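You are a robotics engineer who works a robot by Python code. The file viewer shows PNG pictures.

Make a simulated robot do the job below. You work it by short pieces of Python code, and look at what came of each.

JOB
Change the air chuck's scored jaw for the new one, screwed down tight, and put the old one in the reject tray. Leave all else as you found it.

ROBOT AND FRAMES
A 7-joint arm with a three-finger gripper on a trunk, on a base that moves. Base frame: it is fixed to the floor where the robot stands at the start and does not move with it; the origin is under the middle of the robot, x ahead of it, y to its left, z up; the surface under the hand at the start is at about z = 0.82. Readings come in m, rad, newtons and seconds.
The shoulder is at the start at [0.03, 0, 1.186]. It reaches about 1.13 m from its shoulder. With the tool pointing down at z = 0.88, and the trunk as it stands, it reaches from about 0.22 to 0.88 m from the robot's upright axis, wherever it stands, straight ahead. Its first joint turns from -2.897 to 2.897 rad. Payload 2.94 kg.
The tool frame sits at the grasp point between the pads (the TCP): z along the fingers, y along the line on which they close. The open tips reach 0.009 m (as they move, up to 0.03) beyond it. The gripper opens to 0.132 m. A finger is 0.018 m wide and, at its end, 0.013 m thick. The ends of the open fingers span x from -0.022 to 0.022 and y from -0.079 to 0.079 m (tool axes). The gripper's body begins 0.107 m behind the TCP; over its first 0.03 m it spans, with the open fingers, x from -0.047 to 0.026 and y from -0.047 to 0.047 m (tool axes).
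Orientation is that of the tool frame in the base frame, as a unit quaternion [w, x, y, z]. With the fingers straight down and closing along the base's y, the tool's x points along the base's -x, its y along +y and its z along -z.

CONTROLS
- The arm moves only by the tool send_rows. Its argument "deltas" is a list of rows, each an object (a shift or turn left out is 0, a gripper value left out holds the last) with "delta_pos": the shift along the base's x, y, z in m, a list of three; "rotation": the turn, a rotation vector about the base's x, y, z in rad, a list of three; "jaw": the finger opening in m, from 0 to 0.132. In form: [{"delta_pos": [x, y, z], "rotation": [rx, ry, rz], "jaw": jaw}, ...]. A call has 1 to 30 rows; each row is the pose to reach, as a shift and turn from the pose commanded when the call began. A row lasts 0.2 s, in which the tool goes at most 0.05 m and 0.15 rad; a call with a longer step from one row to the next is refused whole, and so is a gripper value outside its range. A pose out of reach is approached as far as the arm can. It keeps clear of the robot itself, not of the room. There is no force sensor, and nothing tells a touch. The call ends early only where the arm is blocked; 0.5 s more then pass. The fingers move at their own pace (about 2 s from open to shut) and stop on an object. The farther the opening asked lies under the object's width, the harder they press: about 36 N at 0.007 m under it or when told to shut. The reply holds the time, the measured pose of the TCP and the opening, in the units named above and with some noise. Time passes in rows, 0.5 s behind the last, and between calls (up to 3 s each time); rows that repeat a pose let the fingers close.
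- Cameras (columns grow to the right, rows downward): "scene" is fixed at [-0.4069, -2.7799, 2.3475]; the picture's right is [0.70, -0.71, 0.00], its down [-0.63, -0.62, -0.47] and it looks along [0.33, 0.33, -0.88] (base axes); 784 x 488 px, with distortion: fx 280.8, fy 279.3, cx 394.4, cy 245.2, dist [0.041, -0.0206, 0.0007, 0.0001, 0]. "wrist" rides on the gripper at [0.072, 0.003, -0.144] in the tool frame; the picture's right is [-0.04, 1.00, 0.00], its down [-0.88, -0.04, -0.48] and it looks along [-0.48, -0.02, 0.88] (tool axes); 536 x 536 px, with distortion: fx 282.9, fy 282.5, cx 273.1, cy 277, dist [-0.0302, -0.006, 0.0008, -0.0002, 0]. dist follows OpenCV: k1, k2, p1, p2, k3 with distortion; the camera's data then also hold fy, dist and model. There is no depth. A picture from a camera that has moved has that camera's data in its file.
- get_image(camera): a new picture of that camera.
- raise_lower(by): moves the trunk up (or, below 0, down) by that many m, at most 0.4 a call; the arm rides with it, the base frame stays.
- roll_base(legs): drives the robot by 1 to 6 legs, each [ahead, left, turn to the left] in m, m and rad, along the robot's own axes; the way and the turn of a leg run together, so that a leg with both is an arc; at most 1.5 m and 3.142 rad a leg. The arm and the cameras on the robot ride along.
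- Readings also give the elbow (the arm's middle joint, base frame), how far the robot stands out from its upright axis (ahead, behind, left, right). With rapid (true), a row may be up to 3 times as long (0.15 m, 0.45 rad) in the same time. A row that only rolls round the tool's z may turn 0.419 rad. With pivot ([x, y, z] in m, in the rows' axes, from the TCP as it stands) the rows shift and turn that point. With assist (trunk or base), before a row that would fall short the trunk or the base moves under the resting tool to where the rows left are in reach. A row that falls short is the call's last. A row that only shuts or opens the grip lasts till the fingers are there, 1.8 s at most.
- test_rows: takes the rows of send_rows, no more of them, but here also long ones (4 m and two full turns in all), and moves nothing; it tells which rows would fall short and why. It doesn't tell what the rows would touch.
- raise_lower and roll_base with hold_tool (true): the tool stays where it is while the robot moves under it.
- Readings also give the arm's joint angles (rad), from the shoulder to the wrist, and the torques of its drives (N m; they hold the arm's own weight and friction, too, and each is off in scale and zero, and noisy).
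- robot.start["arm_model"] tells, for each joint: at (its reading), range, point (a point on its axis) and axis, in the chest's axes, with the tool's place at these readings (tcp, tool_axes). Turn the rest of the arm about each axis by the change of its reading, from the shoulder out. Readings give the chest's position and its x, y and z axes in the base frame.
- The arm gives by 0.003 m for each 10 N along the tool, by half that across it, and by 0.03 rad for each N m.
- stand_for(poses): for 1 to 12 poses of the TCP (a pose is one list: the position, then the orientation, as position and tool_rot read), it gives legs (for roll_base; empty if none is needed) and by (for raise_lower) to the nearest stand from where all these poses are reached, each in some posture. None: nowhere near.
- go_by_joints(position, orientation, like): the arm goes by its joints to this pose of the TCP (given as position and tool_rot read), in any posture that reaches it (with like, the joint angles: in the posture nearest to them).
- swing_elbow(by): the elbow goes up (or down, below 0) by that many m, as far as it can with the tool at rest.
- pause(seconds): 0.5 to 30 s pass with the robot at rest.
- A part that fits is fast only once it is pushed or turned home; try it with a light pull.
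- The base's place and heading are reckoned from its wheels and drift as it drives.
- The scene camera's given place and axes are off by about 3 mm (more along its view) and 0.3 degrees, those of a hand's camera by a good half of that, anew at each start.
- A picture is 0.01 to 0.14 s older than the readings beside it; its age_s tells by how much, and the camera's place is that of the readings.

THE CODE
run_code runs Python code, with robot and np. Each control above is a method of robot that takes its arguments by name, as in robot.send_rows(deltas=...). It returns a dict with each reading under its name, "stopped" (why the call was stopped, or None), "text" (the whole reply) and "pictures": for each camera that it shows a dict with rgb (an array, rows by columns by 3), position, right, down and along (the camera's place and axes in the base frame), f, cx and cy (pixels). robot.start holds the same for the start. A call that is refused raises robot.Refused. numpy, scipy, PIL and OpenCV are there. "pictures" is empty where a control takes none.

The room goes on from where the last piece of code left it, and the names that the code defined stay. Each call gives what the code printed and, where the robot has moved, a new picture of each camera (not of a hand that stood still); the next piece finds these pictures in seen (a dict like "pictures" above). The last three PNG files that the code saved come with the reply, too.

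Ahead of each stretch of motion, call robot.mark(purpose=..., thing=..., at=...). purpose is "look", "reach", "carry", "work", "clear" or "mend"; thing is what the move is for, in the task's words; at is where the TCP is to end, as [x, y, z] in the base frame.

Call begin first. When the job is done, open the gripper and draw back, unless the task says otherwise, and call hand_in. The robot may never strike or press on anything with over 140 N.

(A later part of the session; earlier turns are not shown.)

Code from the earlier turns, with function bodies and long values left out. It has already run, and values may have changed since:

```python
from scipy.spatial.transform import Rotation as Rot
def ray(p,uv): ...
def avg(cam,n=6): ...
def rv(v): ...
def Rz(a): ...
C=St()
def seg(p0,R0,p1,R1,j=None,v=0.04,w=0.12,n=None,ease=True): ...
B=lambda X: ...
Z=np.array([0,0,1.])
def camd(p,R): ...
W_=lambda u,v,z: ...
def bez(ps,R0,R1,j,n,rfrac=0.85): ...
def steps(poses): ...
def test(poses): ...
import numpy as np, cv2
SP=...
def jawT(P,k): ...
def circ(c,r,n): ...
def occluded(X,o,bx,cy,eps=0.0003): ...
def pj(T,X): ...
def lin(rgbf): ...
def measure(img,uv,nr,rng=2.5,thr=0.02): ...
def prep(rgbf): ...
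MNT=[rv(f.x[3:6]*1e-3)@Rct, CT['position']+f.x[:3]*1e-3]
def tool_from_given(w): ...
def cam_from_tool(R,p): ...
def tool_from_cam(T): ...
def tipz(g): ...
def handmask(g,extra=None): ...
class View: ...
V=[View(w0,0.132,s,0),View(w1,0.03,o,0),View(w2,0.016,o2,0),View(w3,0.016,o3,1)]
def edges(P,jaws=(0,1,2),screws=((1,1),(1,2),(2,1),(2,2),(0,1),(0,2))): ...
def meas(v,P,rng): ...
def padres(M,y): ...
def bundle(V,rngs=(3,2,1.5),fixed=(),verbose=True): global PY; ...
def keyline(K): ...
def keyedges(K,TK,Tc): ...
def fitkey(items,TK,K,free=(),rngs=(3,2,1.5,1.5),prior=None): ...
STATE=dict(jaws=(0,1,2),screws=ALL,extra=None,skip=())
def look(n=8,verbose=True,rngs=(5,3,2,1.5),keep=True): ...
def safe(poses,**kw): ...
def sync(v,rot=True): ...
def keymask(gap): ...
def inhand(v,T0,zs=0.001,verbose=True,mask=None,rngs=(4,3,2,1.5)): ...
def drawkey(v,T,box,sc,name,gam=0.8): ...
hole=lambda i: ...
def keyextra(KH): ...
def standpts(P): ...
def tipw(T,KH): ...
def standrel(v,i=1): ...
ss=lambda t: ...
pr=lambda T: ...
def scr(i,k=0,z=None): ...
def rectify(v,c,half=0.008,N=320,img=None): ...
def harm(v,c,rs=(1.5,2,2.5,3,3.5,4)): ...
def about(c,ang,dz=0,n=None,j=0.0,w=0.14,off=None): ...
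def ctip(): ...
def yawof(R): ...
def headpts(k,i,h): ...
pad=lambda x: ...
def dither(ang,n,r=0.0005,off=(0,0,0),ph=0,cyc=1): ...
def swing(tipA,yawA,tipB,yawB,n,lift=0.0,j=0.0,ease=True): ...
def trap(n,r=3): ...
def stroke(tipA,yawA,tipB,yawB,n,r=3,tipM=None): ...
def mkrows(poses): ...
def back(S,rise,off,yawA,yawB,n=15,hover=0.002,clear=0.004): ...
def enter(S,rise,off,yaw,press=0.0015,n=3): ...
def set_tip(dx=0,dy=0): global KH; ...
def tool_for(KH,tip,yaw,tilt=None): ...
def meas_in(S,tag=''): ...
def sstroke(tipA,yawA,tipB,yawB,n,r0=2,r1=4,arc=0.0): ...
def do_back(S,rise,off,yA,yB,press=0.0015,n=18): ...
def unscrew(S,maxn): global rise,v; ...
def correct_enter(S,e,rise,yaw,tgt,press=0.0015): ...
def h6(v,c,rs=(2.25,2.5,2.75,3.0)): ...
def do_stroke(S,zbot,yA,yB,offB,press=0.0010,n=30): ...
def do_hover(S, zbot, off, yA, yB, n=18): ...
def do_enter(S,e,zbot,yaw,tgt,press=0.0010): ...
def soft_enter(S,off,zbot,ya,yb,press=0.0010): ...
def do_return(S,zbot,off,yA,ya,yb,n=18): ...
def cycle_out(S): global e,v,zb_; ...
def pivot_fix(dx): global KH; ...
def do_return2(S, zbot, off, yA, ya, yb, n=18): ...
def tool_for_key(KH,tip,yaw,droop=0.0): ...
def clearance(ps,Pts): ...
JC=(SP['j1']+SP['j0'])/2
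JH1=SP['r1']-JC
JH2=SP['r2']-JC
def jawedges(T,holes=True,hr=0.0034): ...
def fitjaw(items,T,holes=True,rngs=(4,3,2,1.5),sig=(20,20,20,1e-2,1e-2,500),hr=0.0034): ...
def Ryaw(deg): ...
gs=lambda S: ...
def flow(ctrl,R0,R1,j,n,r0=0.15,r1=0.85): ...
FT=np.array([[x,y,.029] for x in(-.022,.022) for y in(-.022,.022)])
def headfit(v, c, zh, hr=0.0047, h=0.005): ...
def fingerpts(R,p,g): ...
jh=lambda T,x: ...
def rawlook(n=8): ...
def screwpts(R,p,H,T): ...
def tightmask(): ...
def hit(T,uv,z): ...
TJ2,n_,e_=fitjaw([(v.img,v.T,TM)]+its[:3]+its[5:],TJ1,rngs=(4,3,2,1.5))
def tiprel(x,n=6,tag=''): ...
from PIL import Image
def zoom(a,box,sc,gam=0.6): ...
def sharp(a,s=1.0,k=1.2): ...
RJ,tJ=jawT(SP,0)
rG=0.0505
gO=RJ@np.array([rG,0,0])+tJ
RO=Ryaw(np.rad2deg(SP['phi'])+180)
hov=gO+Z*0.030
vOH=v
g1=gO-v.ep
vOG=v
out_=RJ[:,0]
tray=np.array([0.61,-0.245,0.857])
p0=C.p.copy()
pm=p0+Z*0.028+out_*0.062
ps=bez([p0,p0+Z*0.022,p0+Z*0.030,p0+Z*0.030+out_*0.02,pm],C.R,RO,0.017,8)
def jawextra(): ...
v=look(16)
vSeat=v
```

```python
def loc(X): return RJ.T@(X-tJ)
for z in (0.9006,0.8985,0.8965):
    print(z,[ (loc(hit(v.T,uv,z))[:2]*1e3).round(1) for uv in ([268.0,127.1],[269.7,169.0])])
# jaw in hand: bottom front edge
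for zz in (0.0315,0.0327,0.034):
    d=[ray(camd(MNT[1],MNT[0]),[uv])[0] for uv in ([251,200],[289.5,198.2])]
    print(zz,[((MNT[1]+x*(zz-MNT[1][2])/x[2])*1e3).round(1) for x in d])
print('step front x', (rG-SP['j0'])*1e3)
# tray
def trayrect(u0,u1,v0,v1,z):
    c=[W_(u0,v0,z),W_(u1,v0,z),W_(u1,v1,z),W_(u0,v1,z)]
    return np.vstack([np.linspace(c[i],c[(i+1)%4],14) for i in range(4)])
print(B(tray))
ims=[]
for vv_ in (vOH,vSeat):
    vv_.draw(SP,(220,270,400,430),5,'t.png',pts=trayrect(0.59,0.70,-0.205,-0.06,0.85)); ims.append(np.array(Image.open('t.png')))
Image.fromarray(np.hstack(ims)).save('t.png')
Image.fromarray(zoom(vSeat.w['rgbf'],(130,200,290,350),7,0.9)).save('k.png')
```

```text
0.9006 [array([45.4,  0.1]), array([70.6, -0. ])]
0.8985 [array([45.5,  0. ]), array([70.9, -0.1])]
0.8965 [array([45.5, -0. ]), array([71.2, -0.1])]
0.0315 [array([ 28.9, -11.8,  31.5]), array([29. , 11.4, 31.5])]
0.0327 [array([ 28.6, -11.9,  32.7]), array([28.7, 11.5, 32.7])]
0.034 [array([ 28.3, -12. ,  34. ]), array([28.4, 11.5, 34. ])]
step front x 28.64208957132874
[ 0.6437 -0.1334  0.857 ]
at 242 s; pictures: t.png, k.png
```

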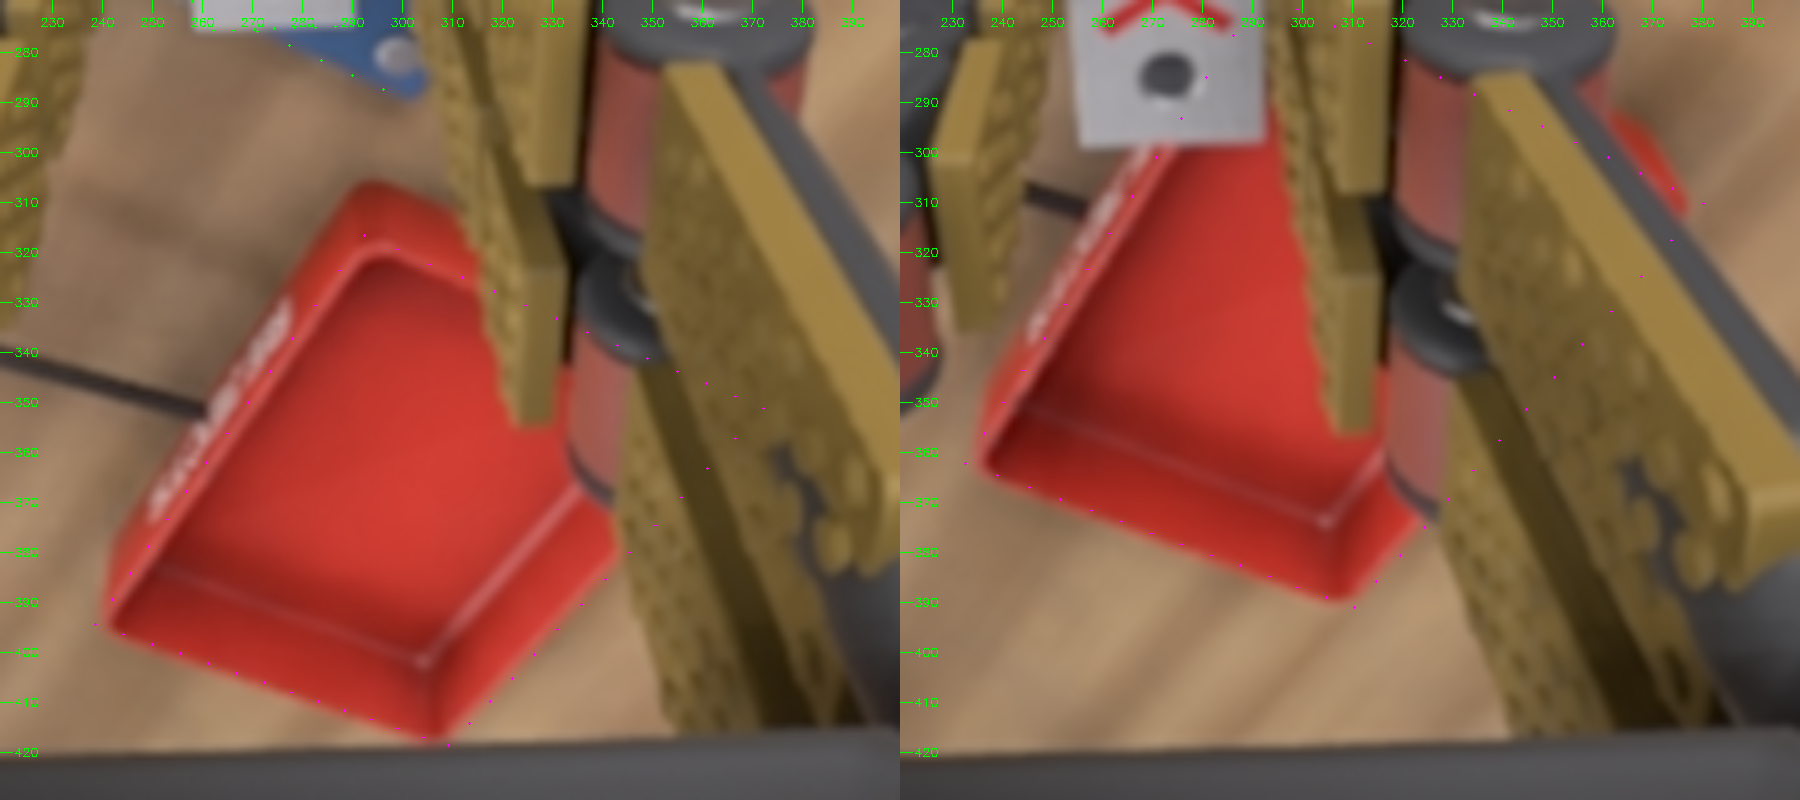

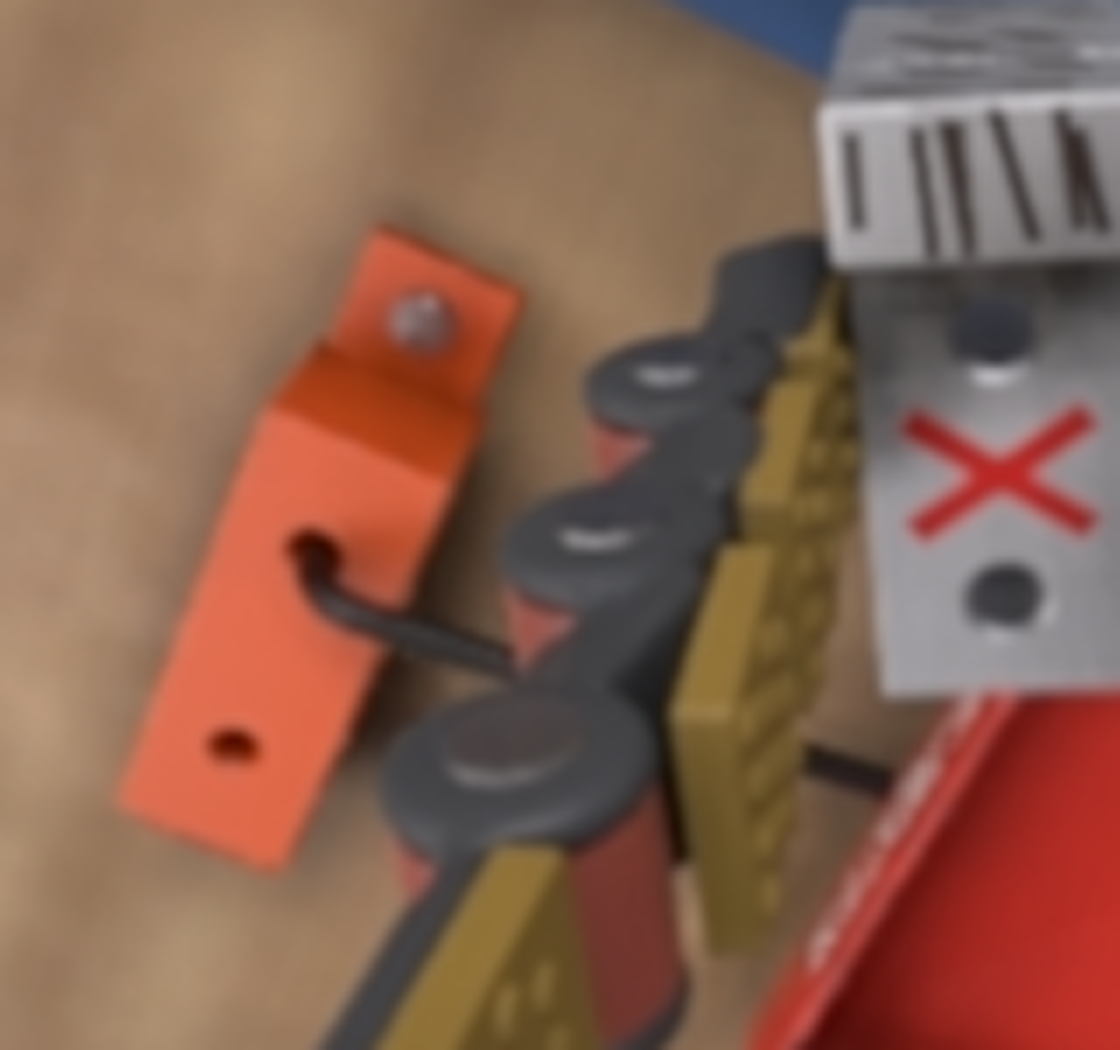

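```python
def tri2(items):
    A=np.zeros((3,3));b=np.zeros(3)
    for T,uv in items:
        d=ray(camd(T[1],T[0]),[uv])[0]; d/=np.linalg.norm(d); M_=np.eye(3)-np.outer(d,d); A+=M_; b+=M_@T[1]
    return np.linalg.solve(A,b)
Xf=tri2([(vOH.T,(304.3,401.7)),(vSeat.T,(304.8,373.8))]); print(Xf,B(Xf))
for z in (0.823,0.825,0.827): print(z,B(hit(vOH.T,(304.3,401.7),z)),B(hit(vSeat.T,(304.8,373.8),z)))
RT=Ryaw(169.8); tc=W_(0.645,-0.133,0.0)
hv=tc+Z*0.872
ps=flow([C.p,C.p+out_*0.05,hv+Z*0.085,hv+Z*0.05,hv],C.R,RT,0.017,12,0.0,0.7)
JP=np.array([[x,y,0.033] for x in(-0.031,0.029) for y in(-0.03,0.03)])
for p,R,_ in ps: 
    Q=np.array([B(x) for x in p+JP@R.T]); print((Q.min(0)*1e3).round(),(Q.max(0)*1e3).round())
print(steps(ps),test(ps))
```

```text
[ 0.6459 -0.3214  0.8264] [ 0.6926 -0.2022  0.8264]
0.823 [ 0.6951 -0.2059  0.823 ] [ 0.6947 -0.2053  0.823 ]
0.825 [ 0.6936 -0.2037  0.825 ] [ 0.6934 -0.2035  0.825 ]
0.827 [ 0.6921 -0.2015  0.827 ] [ 0.6921 -0.2017  0.827 ]
[508. -63. 928.] [590.  20. 928.]
[514. -74. 928.] [598.  10. 928.]
[526. -90. 927.] [610.  -6. 927.]
[ 544. -110.  924.] [626. -27. 924.]
[ 565. -128.  920.] [643. -50. 920.]
[ 586. -143.  911.] [657. -72. 911.]
[ 602. -153.  899.] [666. -89. 899.]
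[ 612. -159.  884.] [672. -98. 884.]
[ 615. -162.  868.] [ 675. -102.  868.]
[ 616. -163.  853.] [ 676. -103.  853.]
[ 616. -163.  843.] [ 676. -103.  843.]
[ 616. -163.  839.] [ 676. -103.  839.]
(np.float64(0.028943892063255094), np.float64(0.18517710113355162)) every row is in reach
at 242 s; pictures: scene, wrist
```

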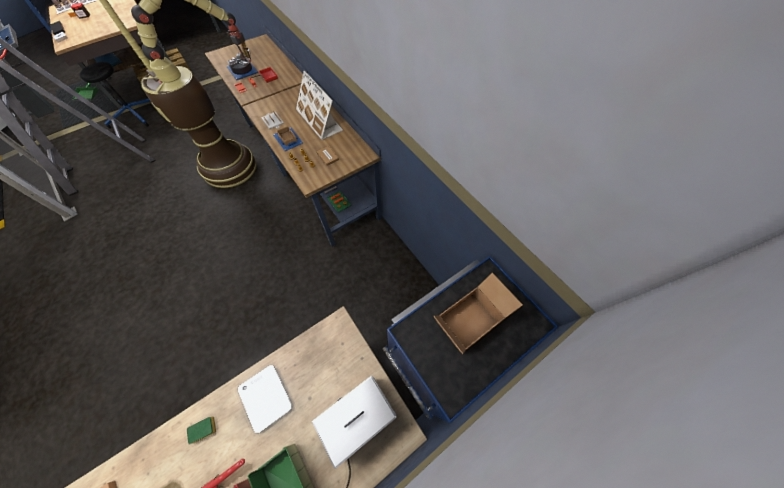

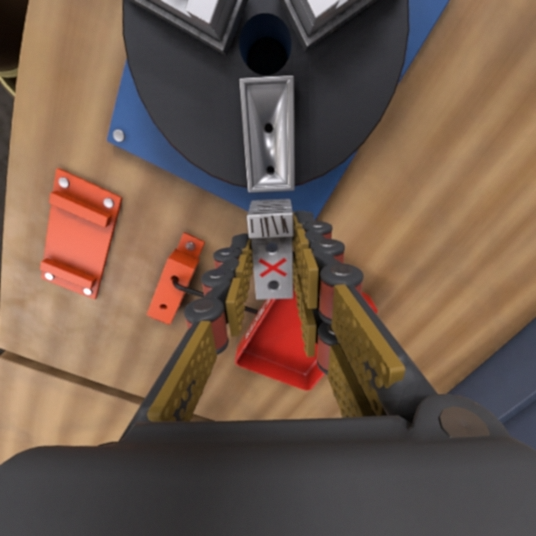

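```python
gT=tc+Z*0.8575
robot.mark(purpose='carry',thing='scored jaw',at=[float(x) for x in gT])
ps=flow([C.p,C.p+out_*0.05,tc+Z*0.96,tc+Z*0.91,gT],C.R,RT,0.017,15,-0.02,0.72)
print(steps(ps))
safe(ps)
w,_=avg('wrist',4); Image.fromarray(zoom(w['rgbf'],(140,110,400,370),4,1)).save('z.png')
```

```text
(np.float64(0.0233102533960766), np.float64(0.1408546219894818))
t 245.5 pos [ 0.6117 -0.2465  0.8585] err mm [ 0.3 -1.6  1. ] rot mrad [-6. -3. -2.] gap 0.0241 
   q [0.354, 0.719, 0.473, 1.134, -0.005, 0.806, -0.173] tq [-0.45, -46.83, -16.82, -12.33, 0.01, -1.04, 0.22]
at 246 s; pictures: scene, wrist, z.png
```

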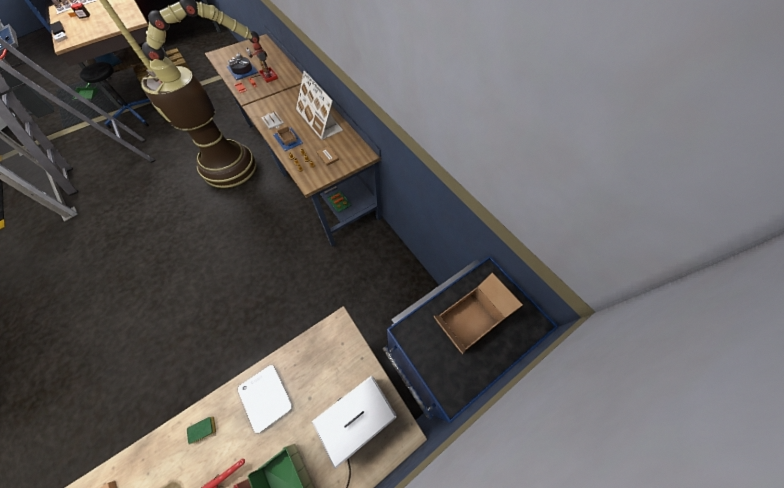

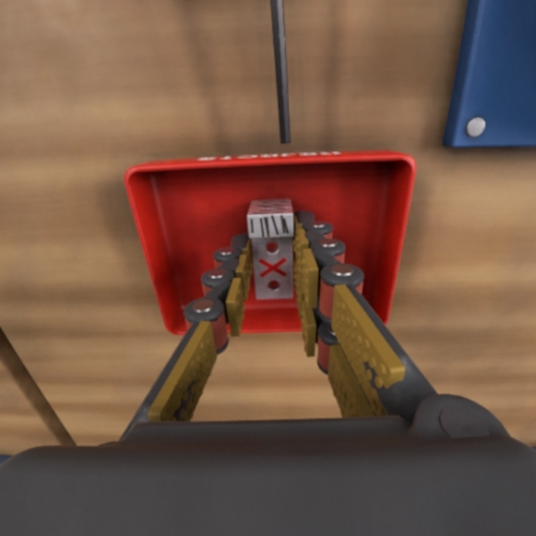

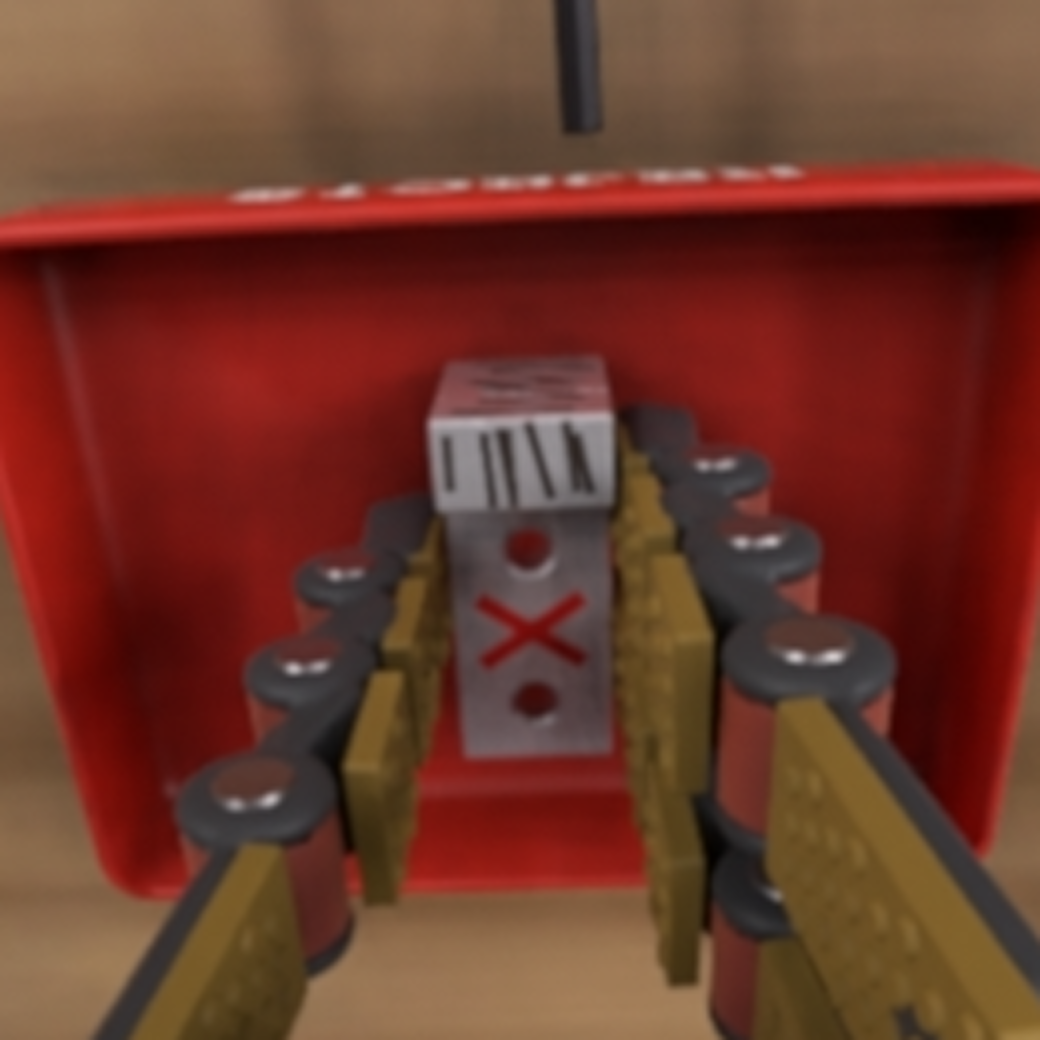

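```python
robot.mark(purpose='clear',thing='scored jaw',at=[float(x) for x in C.p+Z*0.05])
safe([(C.p,C.R,0.038)],verbose=False)
w,_=avg('wrist',3); Image.fromarray(zoom(w['rgbf'],(140,110,400,370),3,1)).save('z.png')
STATE['extra']=None
TJ=(TJ2[0],np.array([0.6876,0.1903,0.8393]))
RN=Ryaw(245.0); gN=jh(TJ,rG-JC)+Z*0.0147; hv=gN+Z*0.036
p0=C.p.copy()
ps=flow([p0,p0+Z*0.09,p0+Z*0.13,hv+Z*0.09,hv+Z*0.05,hv],C.R,RN,0.038,24,0.2,0.85)
print(steps(ps)); print([(B(p)*1e3).round().tolist() for p,_,_ in ps[:10]])
robot.mark(purpose='reach',thing='new jaw',at=[float(x) for x in gN])
safe(ps)
v=rawlook(12); vNH=v
v.draw(SP,(200,140,350,310),6,'d.png',pts=jawedges(TJ)[0])
```

```text
(np.float64(0.05101004420003492), np.float64(0.12600712870683925))
[[645.0, -133.0, 860.0], [645.0, -133.0, 866.0], [645.0, -133.0, 876.0], [645.0, -131.0, 888.0], [645.0, -128.0, 902.0], [645.0, -120.0, 916.0], [645.0, -106.0, 929.0], [645.0, -83.0, 941.0], [645.0, -51.0, 951.0], [644.0, -11.0, 959.0]]
Traceback (most recent call last):
  File "code107", line 11, in <module>
    safe(ps)
    ~~~~^^^^
  File "code20", line 18, in safe
    return send(poses,**kw)
  File "code4", line 21, in send
    out=robot.send_rows(deltas=mkrows(ch),**kw)
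Refused: row 12 steps farther than a row can; nothing moved
at 247 s; pictures: scene, wrist, z.png
```

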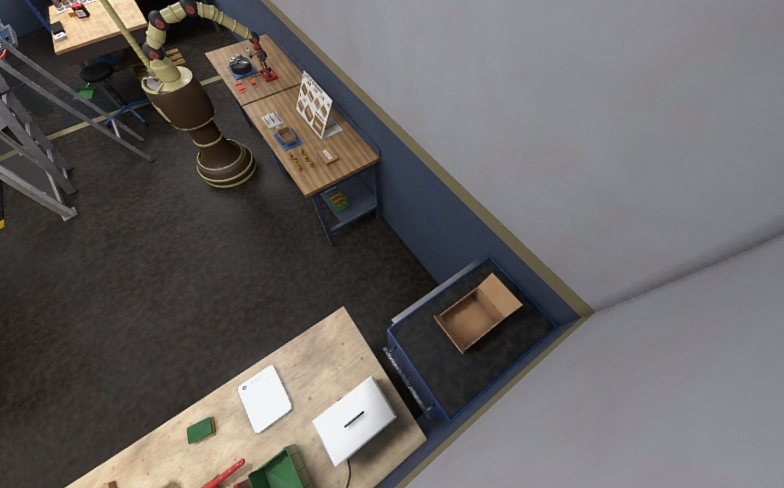

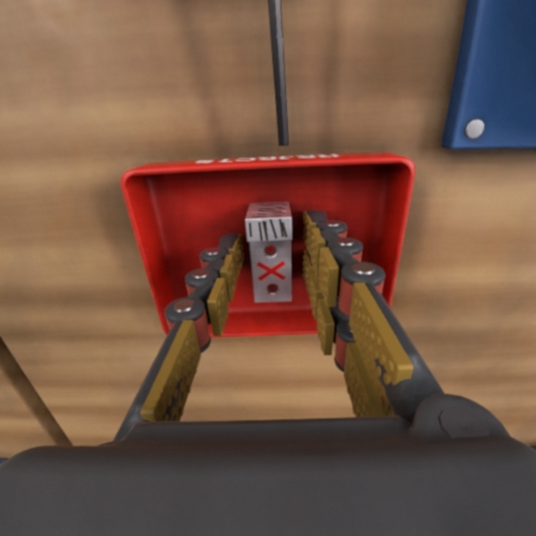

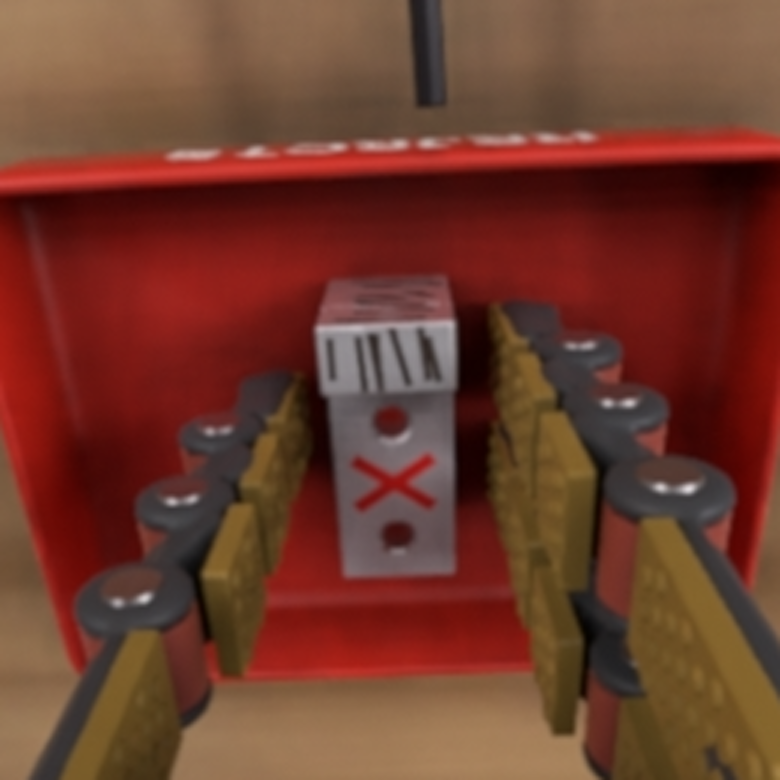

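```python
def auto(ctrl,R0,R1,j,n,r0=0.15,r1=0.85,vmax=0.048):
    while True:
        ps=flow(ctrl,R0,R1,j,n,r0,r1); a,b=steps(ps)
        if a<vmax and b<0.145: return ps
        n+=1
ps=auto([p0,p0+Z*0.09,p0+Z*0.13,hv+Z*0.09,hv+Z*0.05,hv],C.R,RN,0.038,24,0.22,0.85)
print(len(ps),steps(ps))
robot.mark(purpose='reach',thing='new jaw',at=[float(x) for x in gN])
safe(ps)
v=rawlook(12); vNH=v
v.draw(SP,(200,140,350,310),6,'d.png',pts=jawedges(TJ)[0])
```

```text
26 (np.float64(0.04717154401025833), np.float64(0.11974063788213632))
t 253.6 pos [0.6876 0.1904 0.8908] err mm [0.5 1.2 0.8] rot mrad [4. 0. 2.] gap 0.0384 
   q [-0.25, 0.833, 0.368, 0.97, 0.007, 0.962, -0.892] tq [-0.2, -54.97, -18.54, -14.04, -0.01, -0.05, 0.15]
at 254 s; pictures: scene, wrist, d.png
```

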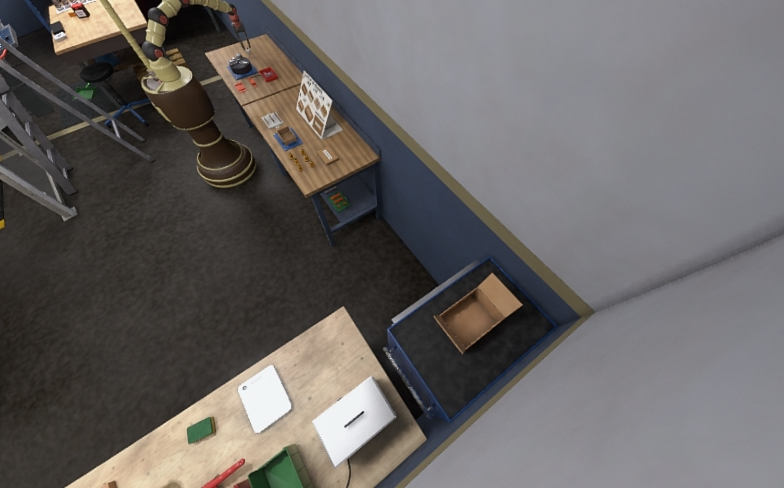

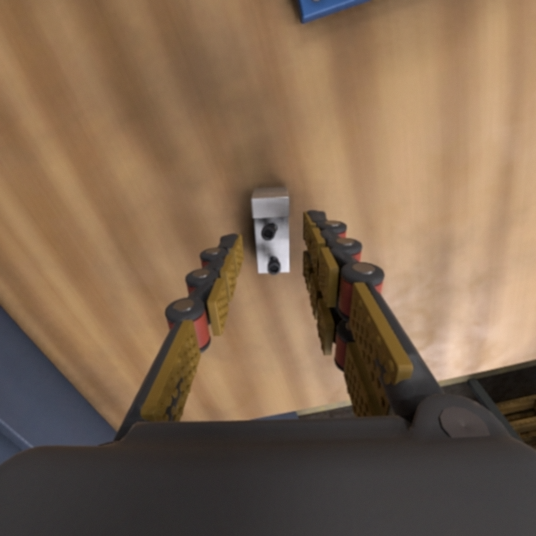

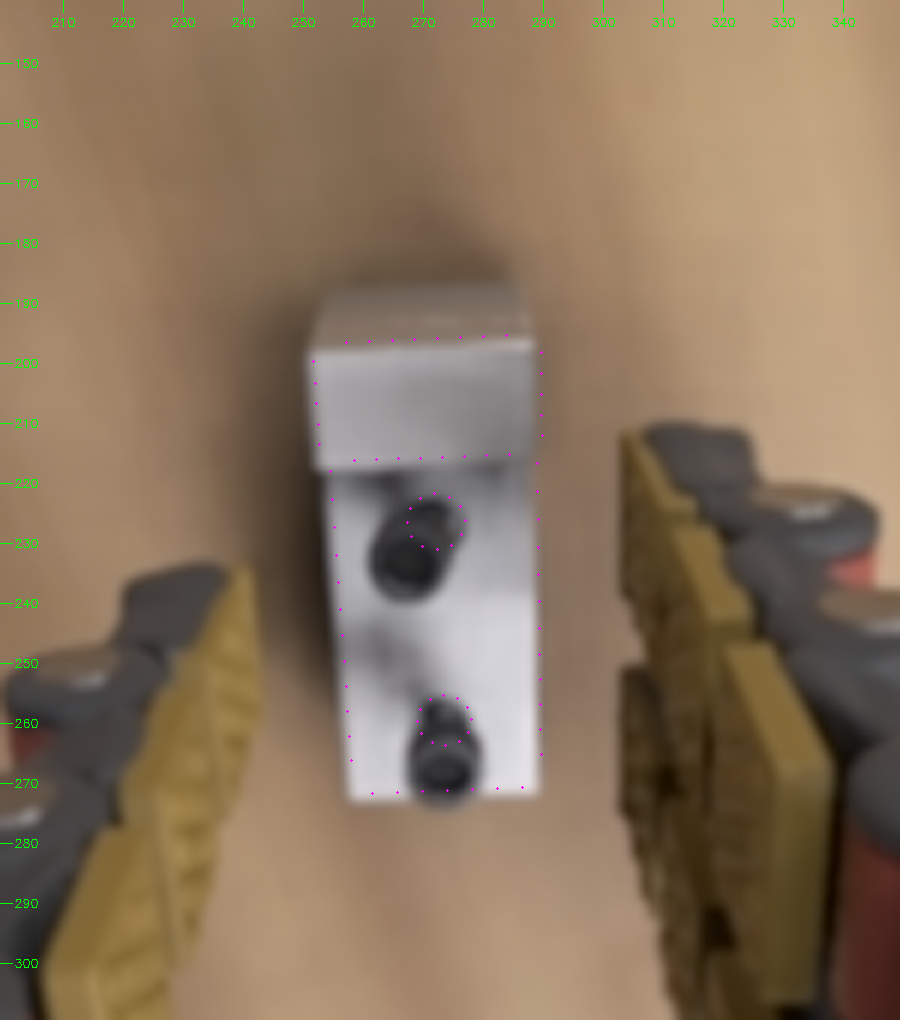

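```python
m=np.zeros((536,536),np.uint8); m[:, :247]=1; m[:,298:]=1; cv2.circle(m,(273,268),10,1,-1); cv2.circle(m,(268,232),9,1,-1)
Tn,n_,e_=fitjaw([(v.img,v.T,m)],TJ,holes=False,sig=(20,20,0.5,1e-2,1e-2,500))
print(Tn[1],yawof(Tn[0]),n_,e_)
Rt,pt=v.tool; rel=Rt.T@(Tn[1]-pt); print('jaw in tool',(rel*1e3).round(1),'tool yaw',yawof(Rt))
d=jh(Tn,rG-JC)+Z*0.0147-pt; print('move',d*1e3)
g1=C.p+d; R1=Rz(np.deg2rad(yawof(Tn[0])+180-yawof(Rt)))@C.R; print(g1,yawof(R1))
robot.mark(purpose='reach',thing='new jaw',at=[float(x) for x in g1])
ps=seg(C.p,C.R,g1,R1,0.038,n=6)
ps=[(p,R,j) for (p,R,_),j in zip(ps,(0.038,0.038,0.038,0.034,0.034,0.030))]+[(g1,R1,0.017)]
safe(ps)
v=rawlook(10); vNG=v
Image.fromarray(np.hstack([zoom(x.w['rgbf'],(220,180,325,315),7,0.9) for x in (vSeat,vNG)])).save('z.png')
```

```text
[0.6885 0.1907 0.8395] 65.1919174119475 [49] 0.43
jaw in tool [-1.5 -0.8 51.1] tool yaw 245.097409645405
move [  0.7692   0.1616 -36.4347]
[0.6879 0.1894 0.8536] 245.0945077665425
t 256.5 pos [0.6871 0.189  0.8532] err mm [-0.8 -0.4 -0.4] rot mrad [ 1. -2. -0.] gap 0.0238 
   q [-0.251, 0.881, 0.38, 0.951, 0.002, 0.922, -0.888] tq [-0.3, -55.4, -18.35, -13.61, 0.09, 0.01, 0.13]
at 257 s; pictures: scene, wrist, z.png
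```

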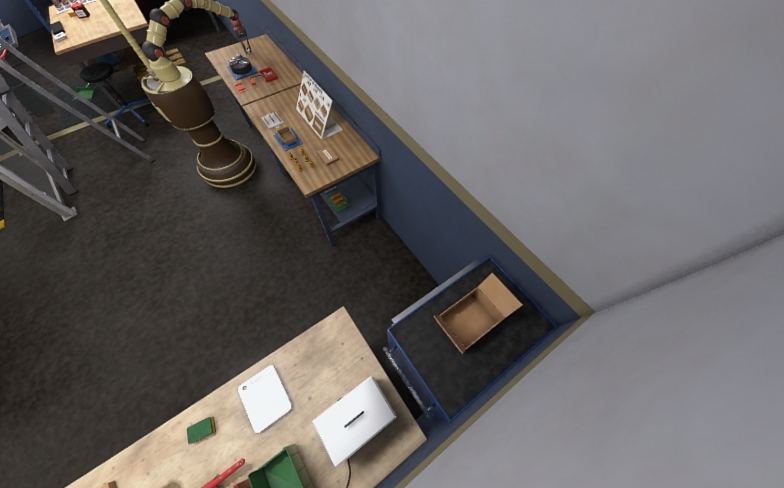

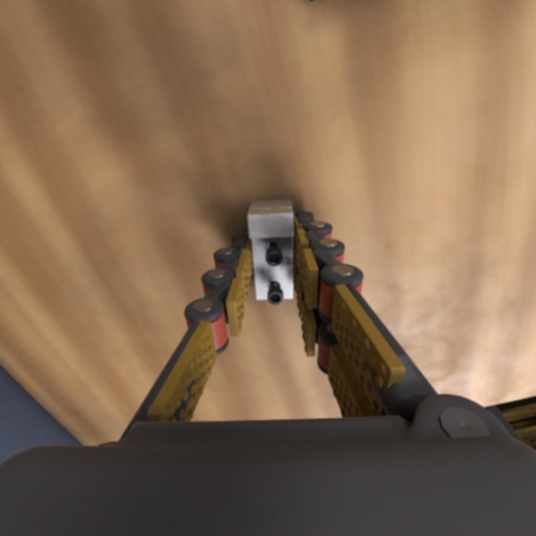

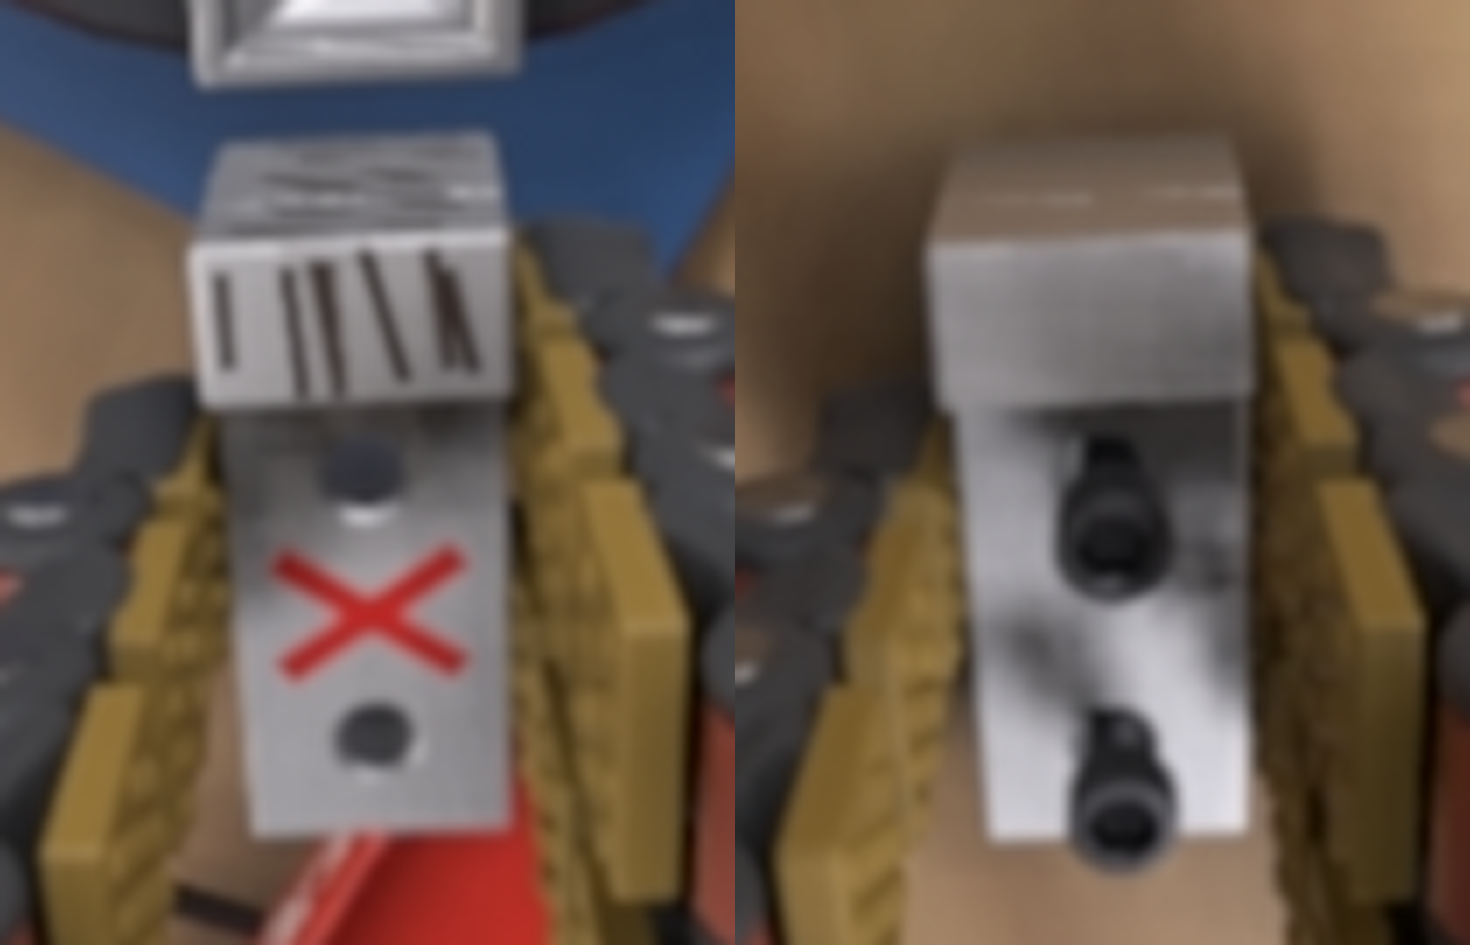

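```python
gS=vOG.tool[1].copy(); RS=RO
hv=gS+Z*0.015; p0=C.p.copy()
ps=auto([p0,p0+Z*0.09,p0+Z*0.16,hv+np.array([0.03,0,0.07]),hv+Z*0.04,hv],C.R,RS,0.017,26,0.08,0.88)
JP=np.array([[x,y,0.040] for x in(-0.031,0.029) for y in(-0.025,0.025)])
print(len(ps),steps(ps),clearance(ps,JP))
robot.mark(purpose='carry',thing='new jaw',at=[float(x) for x in gS])
if len(ps)<=30: safe(ps)
STATE['extra']=jawextra()
v=look(12); print(v.tool[1],yawof(v.tool[0]))
Image.fromarray(np.hstack([zoom(x.w['rgbf'],(220,170,325,315),7,0.9) for x in (vSeat,v)])).save('z.png')
```

```text
31 (np.float64(0.026907860765992105), np.float64(0.1426162563039209)) [-31, -27, -21, -12, -2, 9, 22, 35, 48, 60, 72, 83, 92, 99, 105, 24, 26, 26, 24, 21, 17, 12, 7, 1, -4, -9, -14, -17, -20, -22, -23]
code17:119: RuntimeWarning: Mean of empty slice.
  v.meas(P,rng);T0=v.T;c0=X[v.idx].mean(0)
numpy/_core/_methods.py:136: RuntimeWarning: invalid value encountered in divide
  ret = um.true_divide(
code18:12: RuntimeWarning: invalid value encountered in cast
  iu=np.clip(np.round(uv).astype(int),0,535);ok&=v.mask[iu[:,1],iu[:,0]]==0
numpy/_core/fromnumeric.py:3860: RuntimeWarning: Mean of empty slice.
  return _methods._mean(a, axis=axis, dtype=dtype,
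numpy/_core/_methods.py:144: RuntimeWarning: invalid value encountered in scalar divide
  ret = ret.dtype.type(ret / rcount)
fit (0, nan) tool-cmd mm [nan nan nan] mrad [1. 3. 1.] | tool-given [nan nan nan] [-0. -0.  0.]
[nan nan nan] 245.13307802421895
at 257 s; pictures: z.png
```

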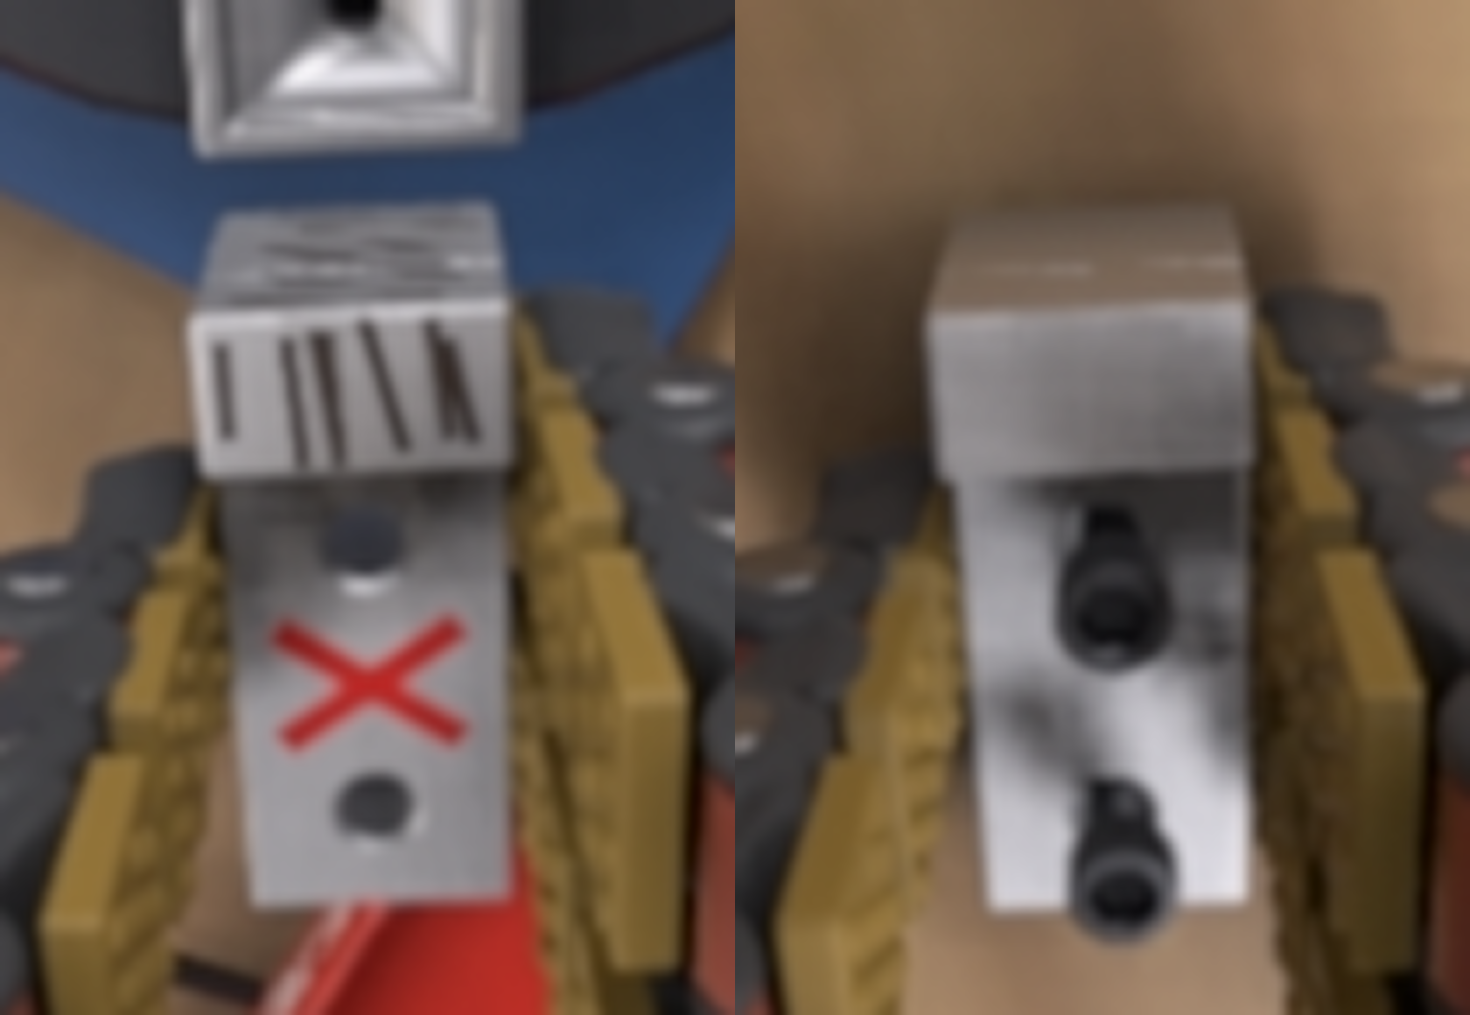

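```python
V.pop()
def trapz_u(n,a=3,b=3,s0=0,s1=0):
    m=n-s0-s1; w=np.ones(m)
    for i in range(a): w[i]=(i+1)/(a+1)
    for i in range(b): w[-1-i]=(i+1)/(b+1)
    return np.r_[np.zeros(s0),np.cumsum(w)/w.sum(),np.ones(s1)]
def flow2(ctrl,R0,R1,j,n,s0=2,s1=3):
    ps=bez(ctrl,R0,R1,j,n); a=Rot.from_matrix(R1@R0.T).as_rotvec()
    return [(p,rv(a*u)@R0,j) for (p,_,_),u in zip(ps,trapz_u(n,3,3,s0,s1))]
def jawclear(ps,Pts,ks=(1,2)):
    out=[]
    for p,R,_ in ps:
        X=p+Pts@R.T; dd=[]
        for k in ks:
            Rj,tj=jawT(SP,k); L=(X-tj)@Rj
            d=np.maximum(0,np.maximum(np.array([0.018,-0.016,0.88])-L,L-np.array([0.085,0.016,0.9305]))); dd.append(np.linalg.norm(d,axis=1).min())
        out.append(round(min(dd)*1e3))
    return out
JP=np.array([[x,y,0.040] for x in(-0.031,0,0.029) for y in(-0.012,0.012)]+[[x,y,0.029] for x in(-0.022,0.022) for y in(-0.025,0.025)])
ps=flow2([p0,p0+Z*0.09,p0+Z*0.16,hv+np.array([0.03,0,0.07]),hv+Z*0.04,hv],C.R,RS,0.017,25,2,3)
print(len(ps),steps(ps),jawclear(ps,JP)); print([round((p[2]-0.04)*1e3) for p,_,_ in ps])
assert min(jawclear(ps,JP))>8
robot.mark(purpose='carry',thing='new jaw',at=[float(x) for x in gS])
safe(ps)
v=look(12); print(v.tool[1],yawof(v.tool[0]))
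Image.fromarray(np.hstack([zoom(x.w['rgbf'],(220,170,325,315),7,0.9) for x in (vSeat,v)])).save('z.png')
```

```text
25 (np.float64(0.03333337457397806), np.float64(0.13890703491347997)) [170, 168, 165, 162, 158, 153, 144, 131, 113, 91, 66, 40, 25, 26, 25, 21, 17, 13, 15, 18, 19, 20, 20, 20, 20]
[816, 822, 831, 843, 858, 873, 890, 905, 920, 933, 943, 950, 955, 956, 955, 952, 947, 941, 934, 927, 921, 916, 911, 909, 908]
t 262.6 pos [ 0.5134 -0.0541  0.947 ] err mm [-0.3  1.  -0.9] rot mrad [-8.  3.  3.] gap 0.0238 
   q [0.093, 0.272, 0.586, 1.56, -0.01, 0.721, 1.134] tq [-0.75, -38.81, -16.75, -12.84, -0.02, 0.05, 0.18]
fit (318, 0.202) tool-cmd mm [-1.   0.2 -0.4] mrad [-4.  4.  4.] | tool-given [-0.4 -1.1 -0.1] [4. 2. 1.]
[ 0.5127 -0.055   0.9475] 110.04677991517715
at 263 s; pictures: scene, wrist, z.png
```

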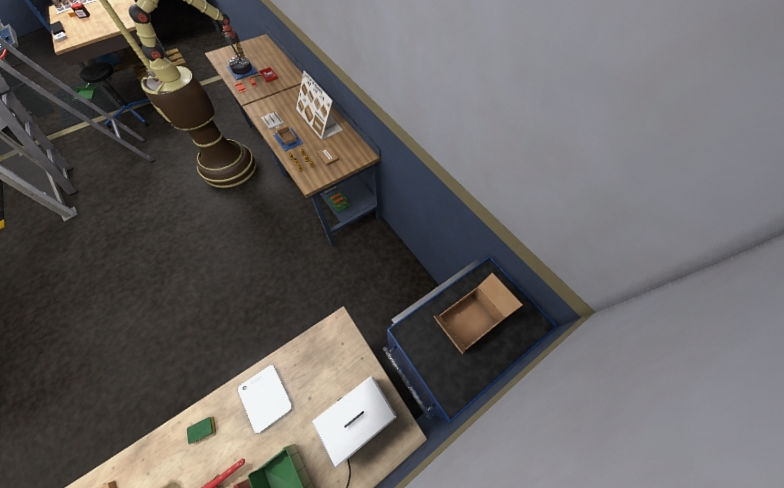

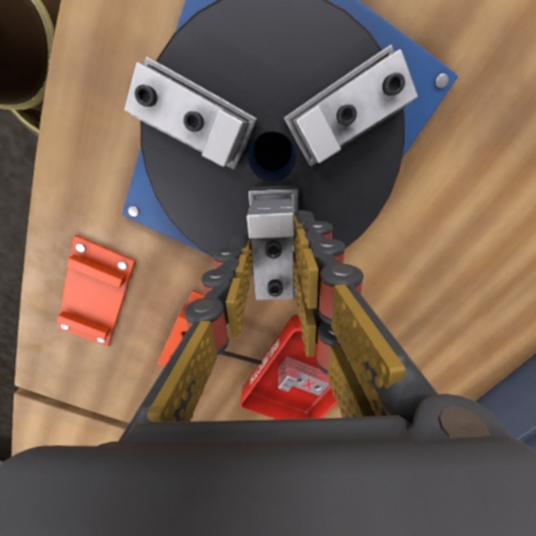

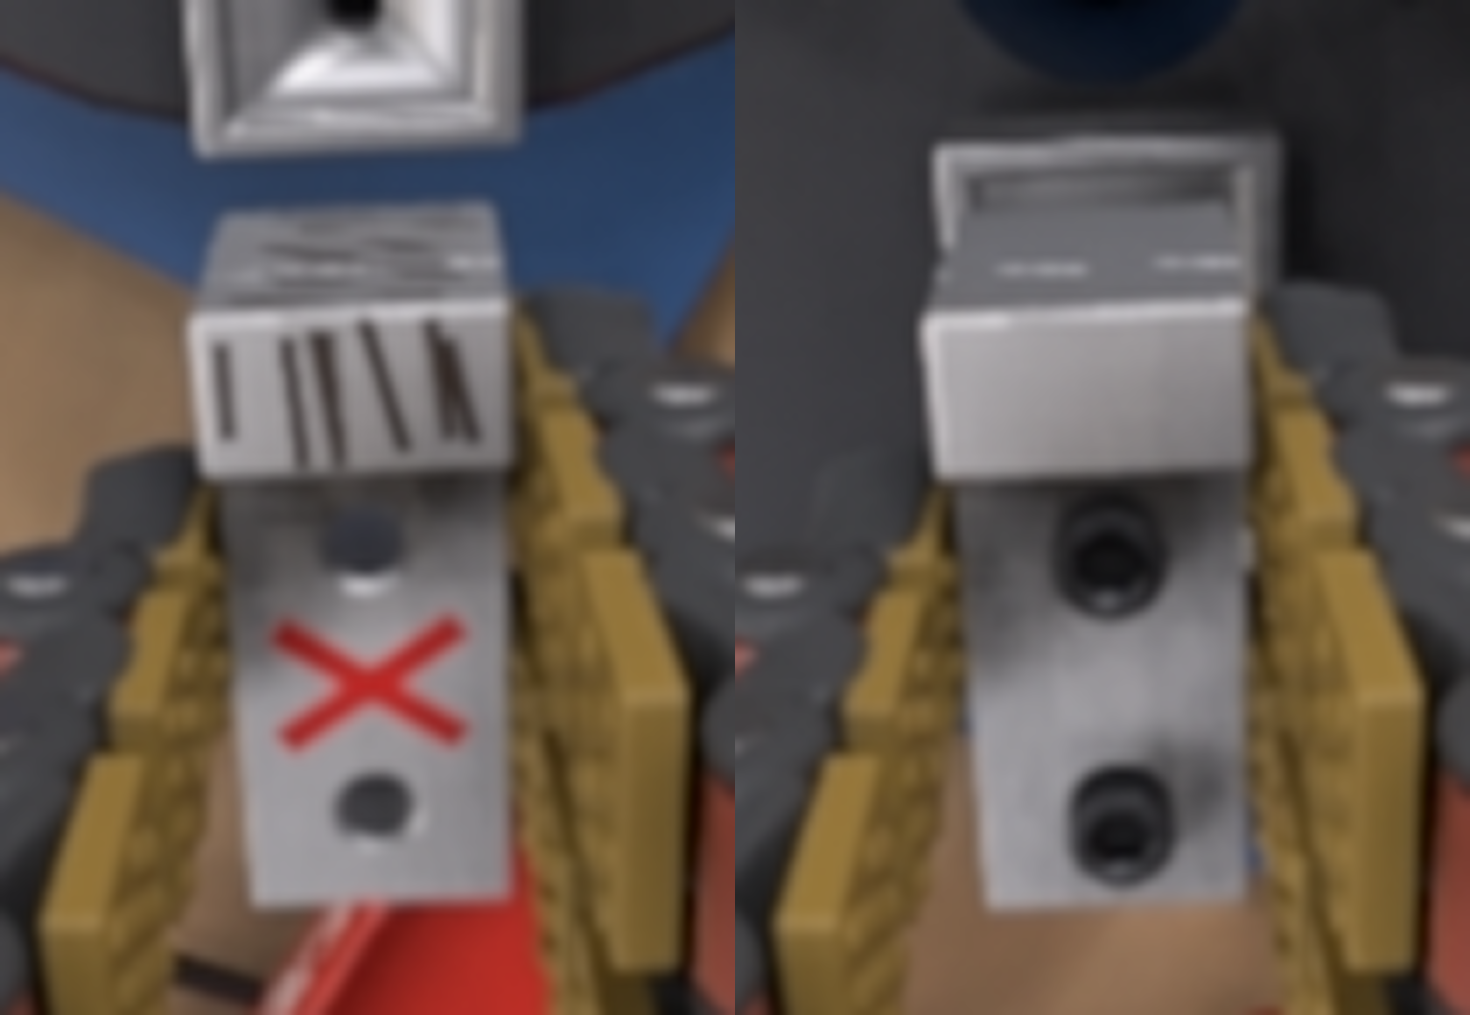

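```python
vHv=v
def inhandjaw(v,heads):
    m=np.zeros((536,536),np.uint8); m[:, :244]=1; m[:,295:]=1
    for c in heads: cv2.circle(m,c,10,1,-1)
    T0=(v.tool[0]@np.diag([-1.,1,-1]), v.tool[1]+v.tool[0]@np.array([rG-JC,0,0.0147]))
    T,n_,e_=fitjaw([(v.img,v.T,m)],T0,holes=False,sig=(20,20,0.3,1e-2,1e-2,500),rngs=(2,1.5,1.5))
    return T,n_,e_
for nm,x,hs in (('old seated',vOG,[]),('old lifted',vSeat,[]),('new',vHv,[(273,250),(275,288)])):
    T,n_,e_=inhandjaw(x,hs); print(nm,'in tool',(x.tool[0].T@(T[1]-x.tool[1])*1e3).round(2),'yaw rel',round(yawof(T[0])-180-yawof(x.tool[0]),2),'in seat',(loc(T[1])*1e3).round(2),round(yawof(T[0])-360-np.rad2deg(SP['phi']),2),n_,e_)
Tn=T
msk=v.mask.copy(); v.mask=np.zeros_like(msk)
for x in (JH1,JH2):
    c=headfit(v,jh(Tn,x),Tn[1][2]+0.005); print('head',(Tn[0].T@(c-jh(Tn,x))*1e3).round(2),'in seat',(loc(c)*1e3).round(2))
v.mask=msk
print(JC*1e3,SP['r1']*1e3,SP['r2']*1e3)
```

```text
old seated in tool [-1.52 -0.41 14.58] yaw rel 0.25 in seat [ 51.52  -0.51 918.3 ] 0.35 [54] 0.52
old lifted in tool [-1.54 -0.41 14.47] yaw rel -0.16 in seat [114.65  -0.   945.47] -0.03 [52] 0.54
new in tool [-1.5  -0.35 14.12] yaw rel -0.08 in seat [ 51.08  -1.34 933.4 ] 0.17 [50] 0.51
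head [-0.38  0.82  5.02] in seat [ 44.85  -0.52 938.4 ]
head [-0.15  0.83  4.96] in seat [ 70.94  -0.43 938.4 ]
51.68014330192616 45.84359693010373 71.70082056515047
at 263 s; pictures: none, as the robot has not moved
```

```python
def jaw_in_seat(v):
    P_=v.tool[1]+v.tool[0]@np.array([-0.0015,-0.00035,0.0143]); L=loc(P_)
    tip=loc(v.tool[1]+v.tool[0]@np.array([-0.0015+0.00025,0.00045,0.039]))
    print('jaw in seat',((L-[JC,0,SP['zb']])*1e3).round(2),'yaw',round(yawof(v.tool[0])-109.8-0.1,2),'screw tips',((tip-[JC,0,0.900])*1e3).round(2),'tq',C.last['joint torques'])
    return L-[JC,0,SP['zb']]
jaw_in_seat(vOG); jaw_in_seat(v)
p1=C.p+RJ@np.array([0.0002,0.0001,0]); p1[2]=gS[2]+0.009
safe(seg(C.p,C.R,p1,C.R,0.017,n=3))
v=look(8,keep=False); e=jaw_in_seat(v)
```

```text
jaw in seat [-0.17 -0.46  0.39] yaw -0.01 screw tips [-0.49  0.28 -6.13] tq [-0.75, -38.81, -16.75, -12.84, -0.02, 0.05, 0.18]
jaw in seat [-0.6  -1.35 15.04] yaw 0.15 screw tips [-0.8  -0.66  8.52] tq [-0.75, -38.81, -16.75, -12.84, -0.02, 0.05, 0.18]
t 263.5 pos [ 0.5129 -0.0545  0.9426] err mm [-1.   0.8  0.7] rot mrad [-8.  3.  3.] gap 0.0238 
   q [0.094, 0.278, 0.592, 1.559, -0.01, 0.712, 1.133] tq [-0.41, -39.31, -16.56, -12.48, 0.17, -0.18, 0.16]
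fit (311, 0.232) tool-cmd mm [-1.2 -0.7  0.5] mrad [-3.  4.  5.] | tool-given [-1.  -0.9  0.5] [3. 2. 1.]
jaw in seat [ 0.33 -1.77  9.95] yaw 0.18 screw tips [ 0.11 -1.09  3.42] tq [-0.41, -39.31, -16.56, -12.48, 0.17, -0.18, 0.16]
at 264 s; pictures: scene, wrist
```

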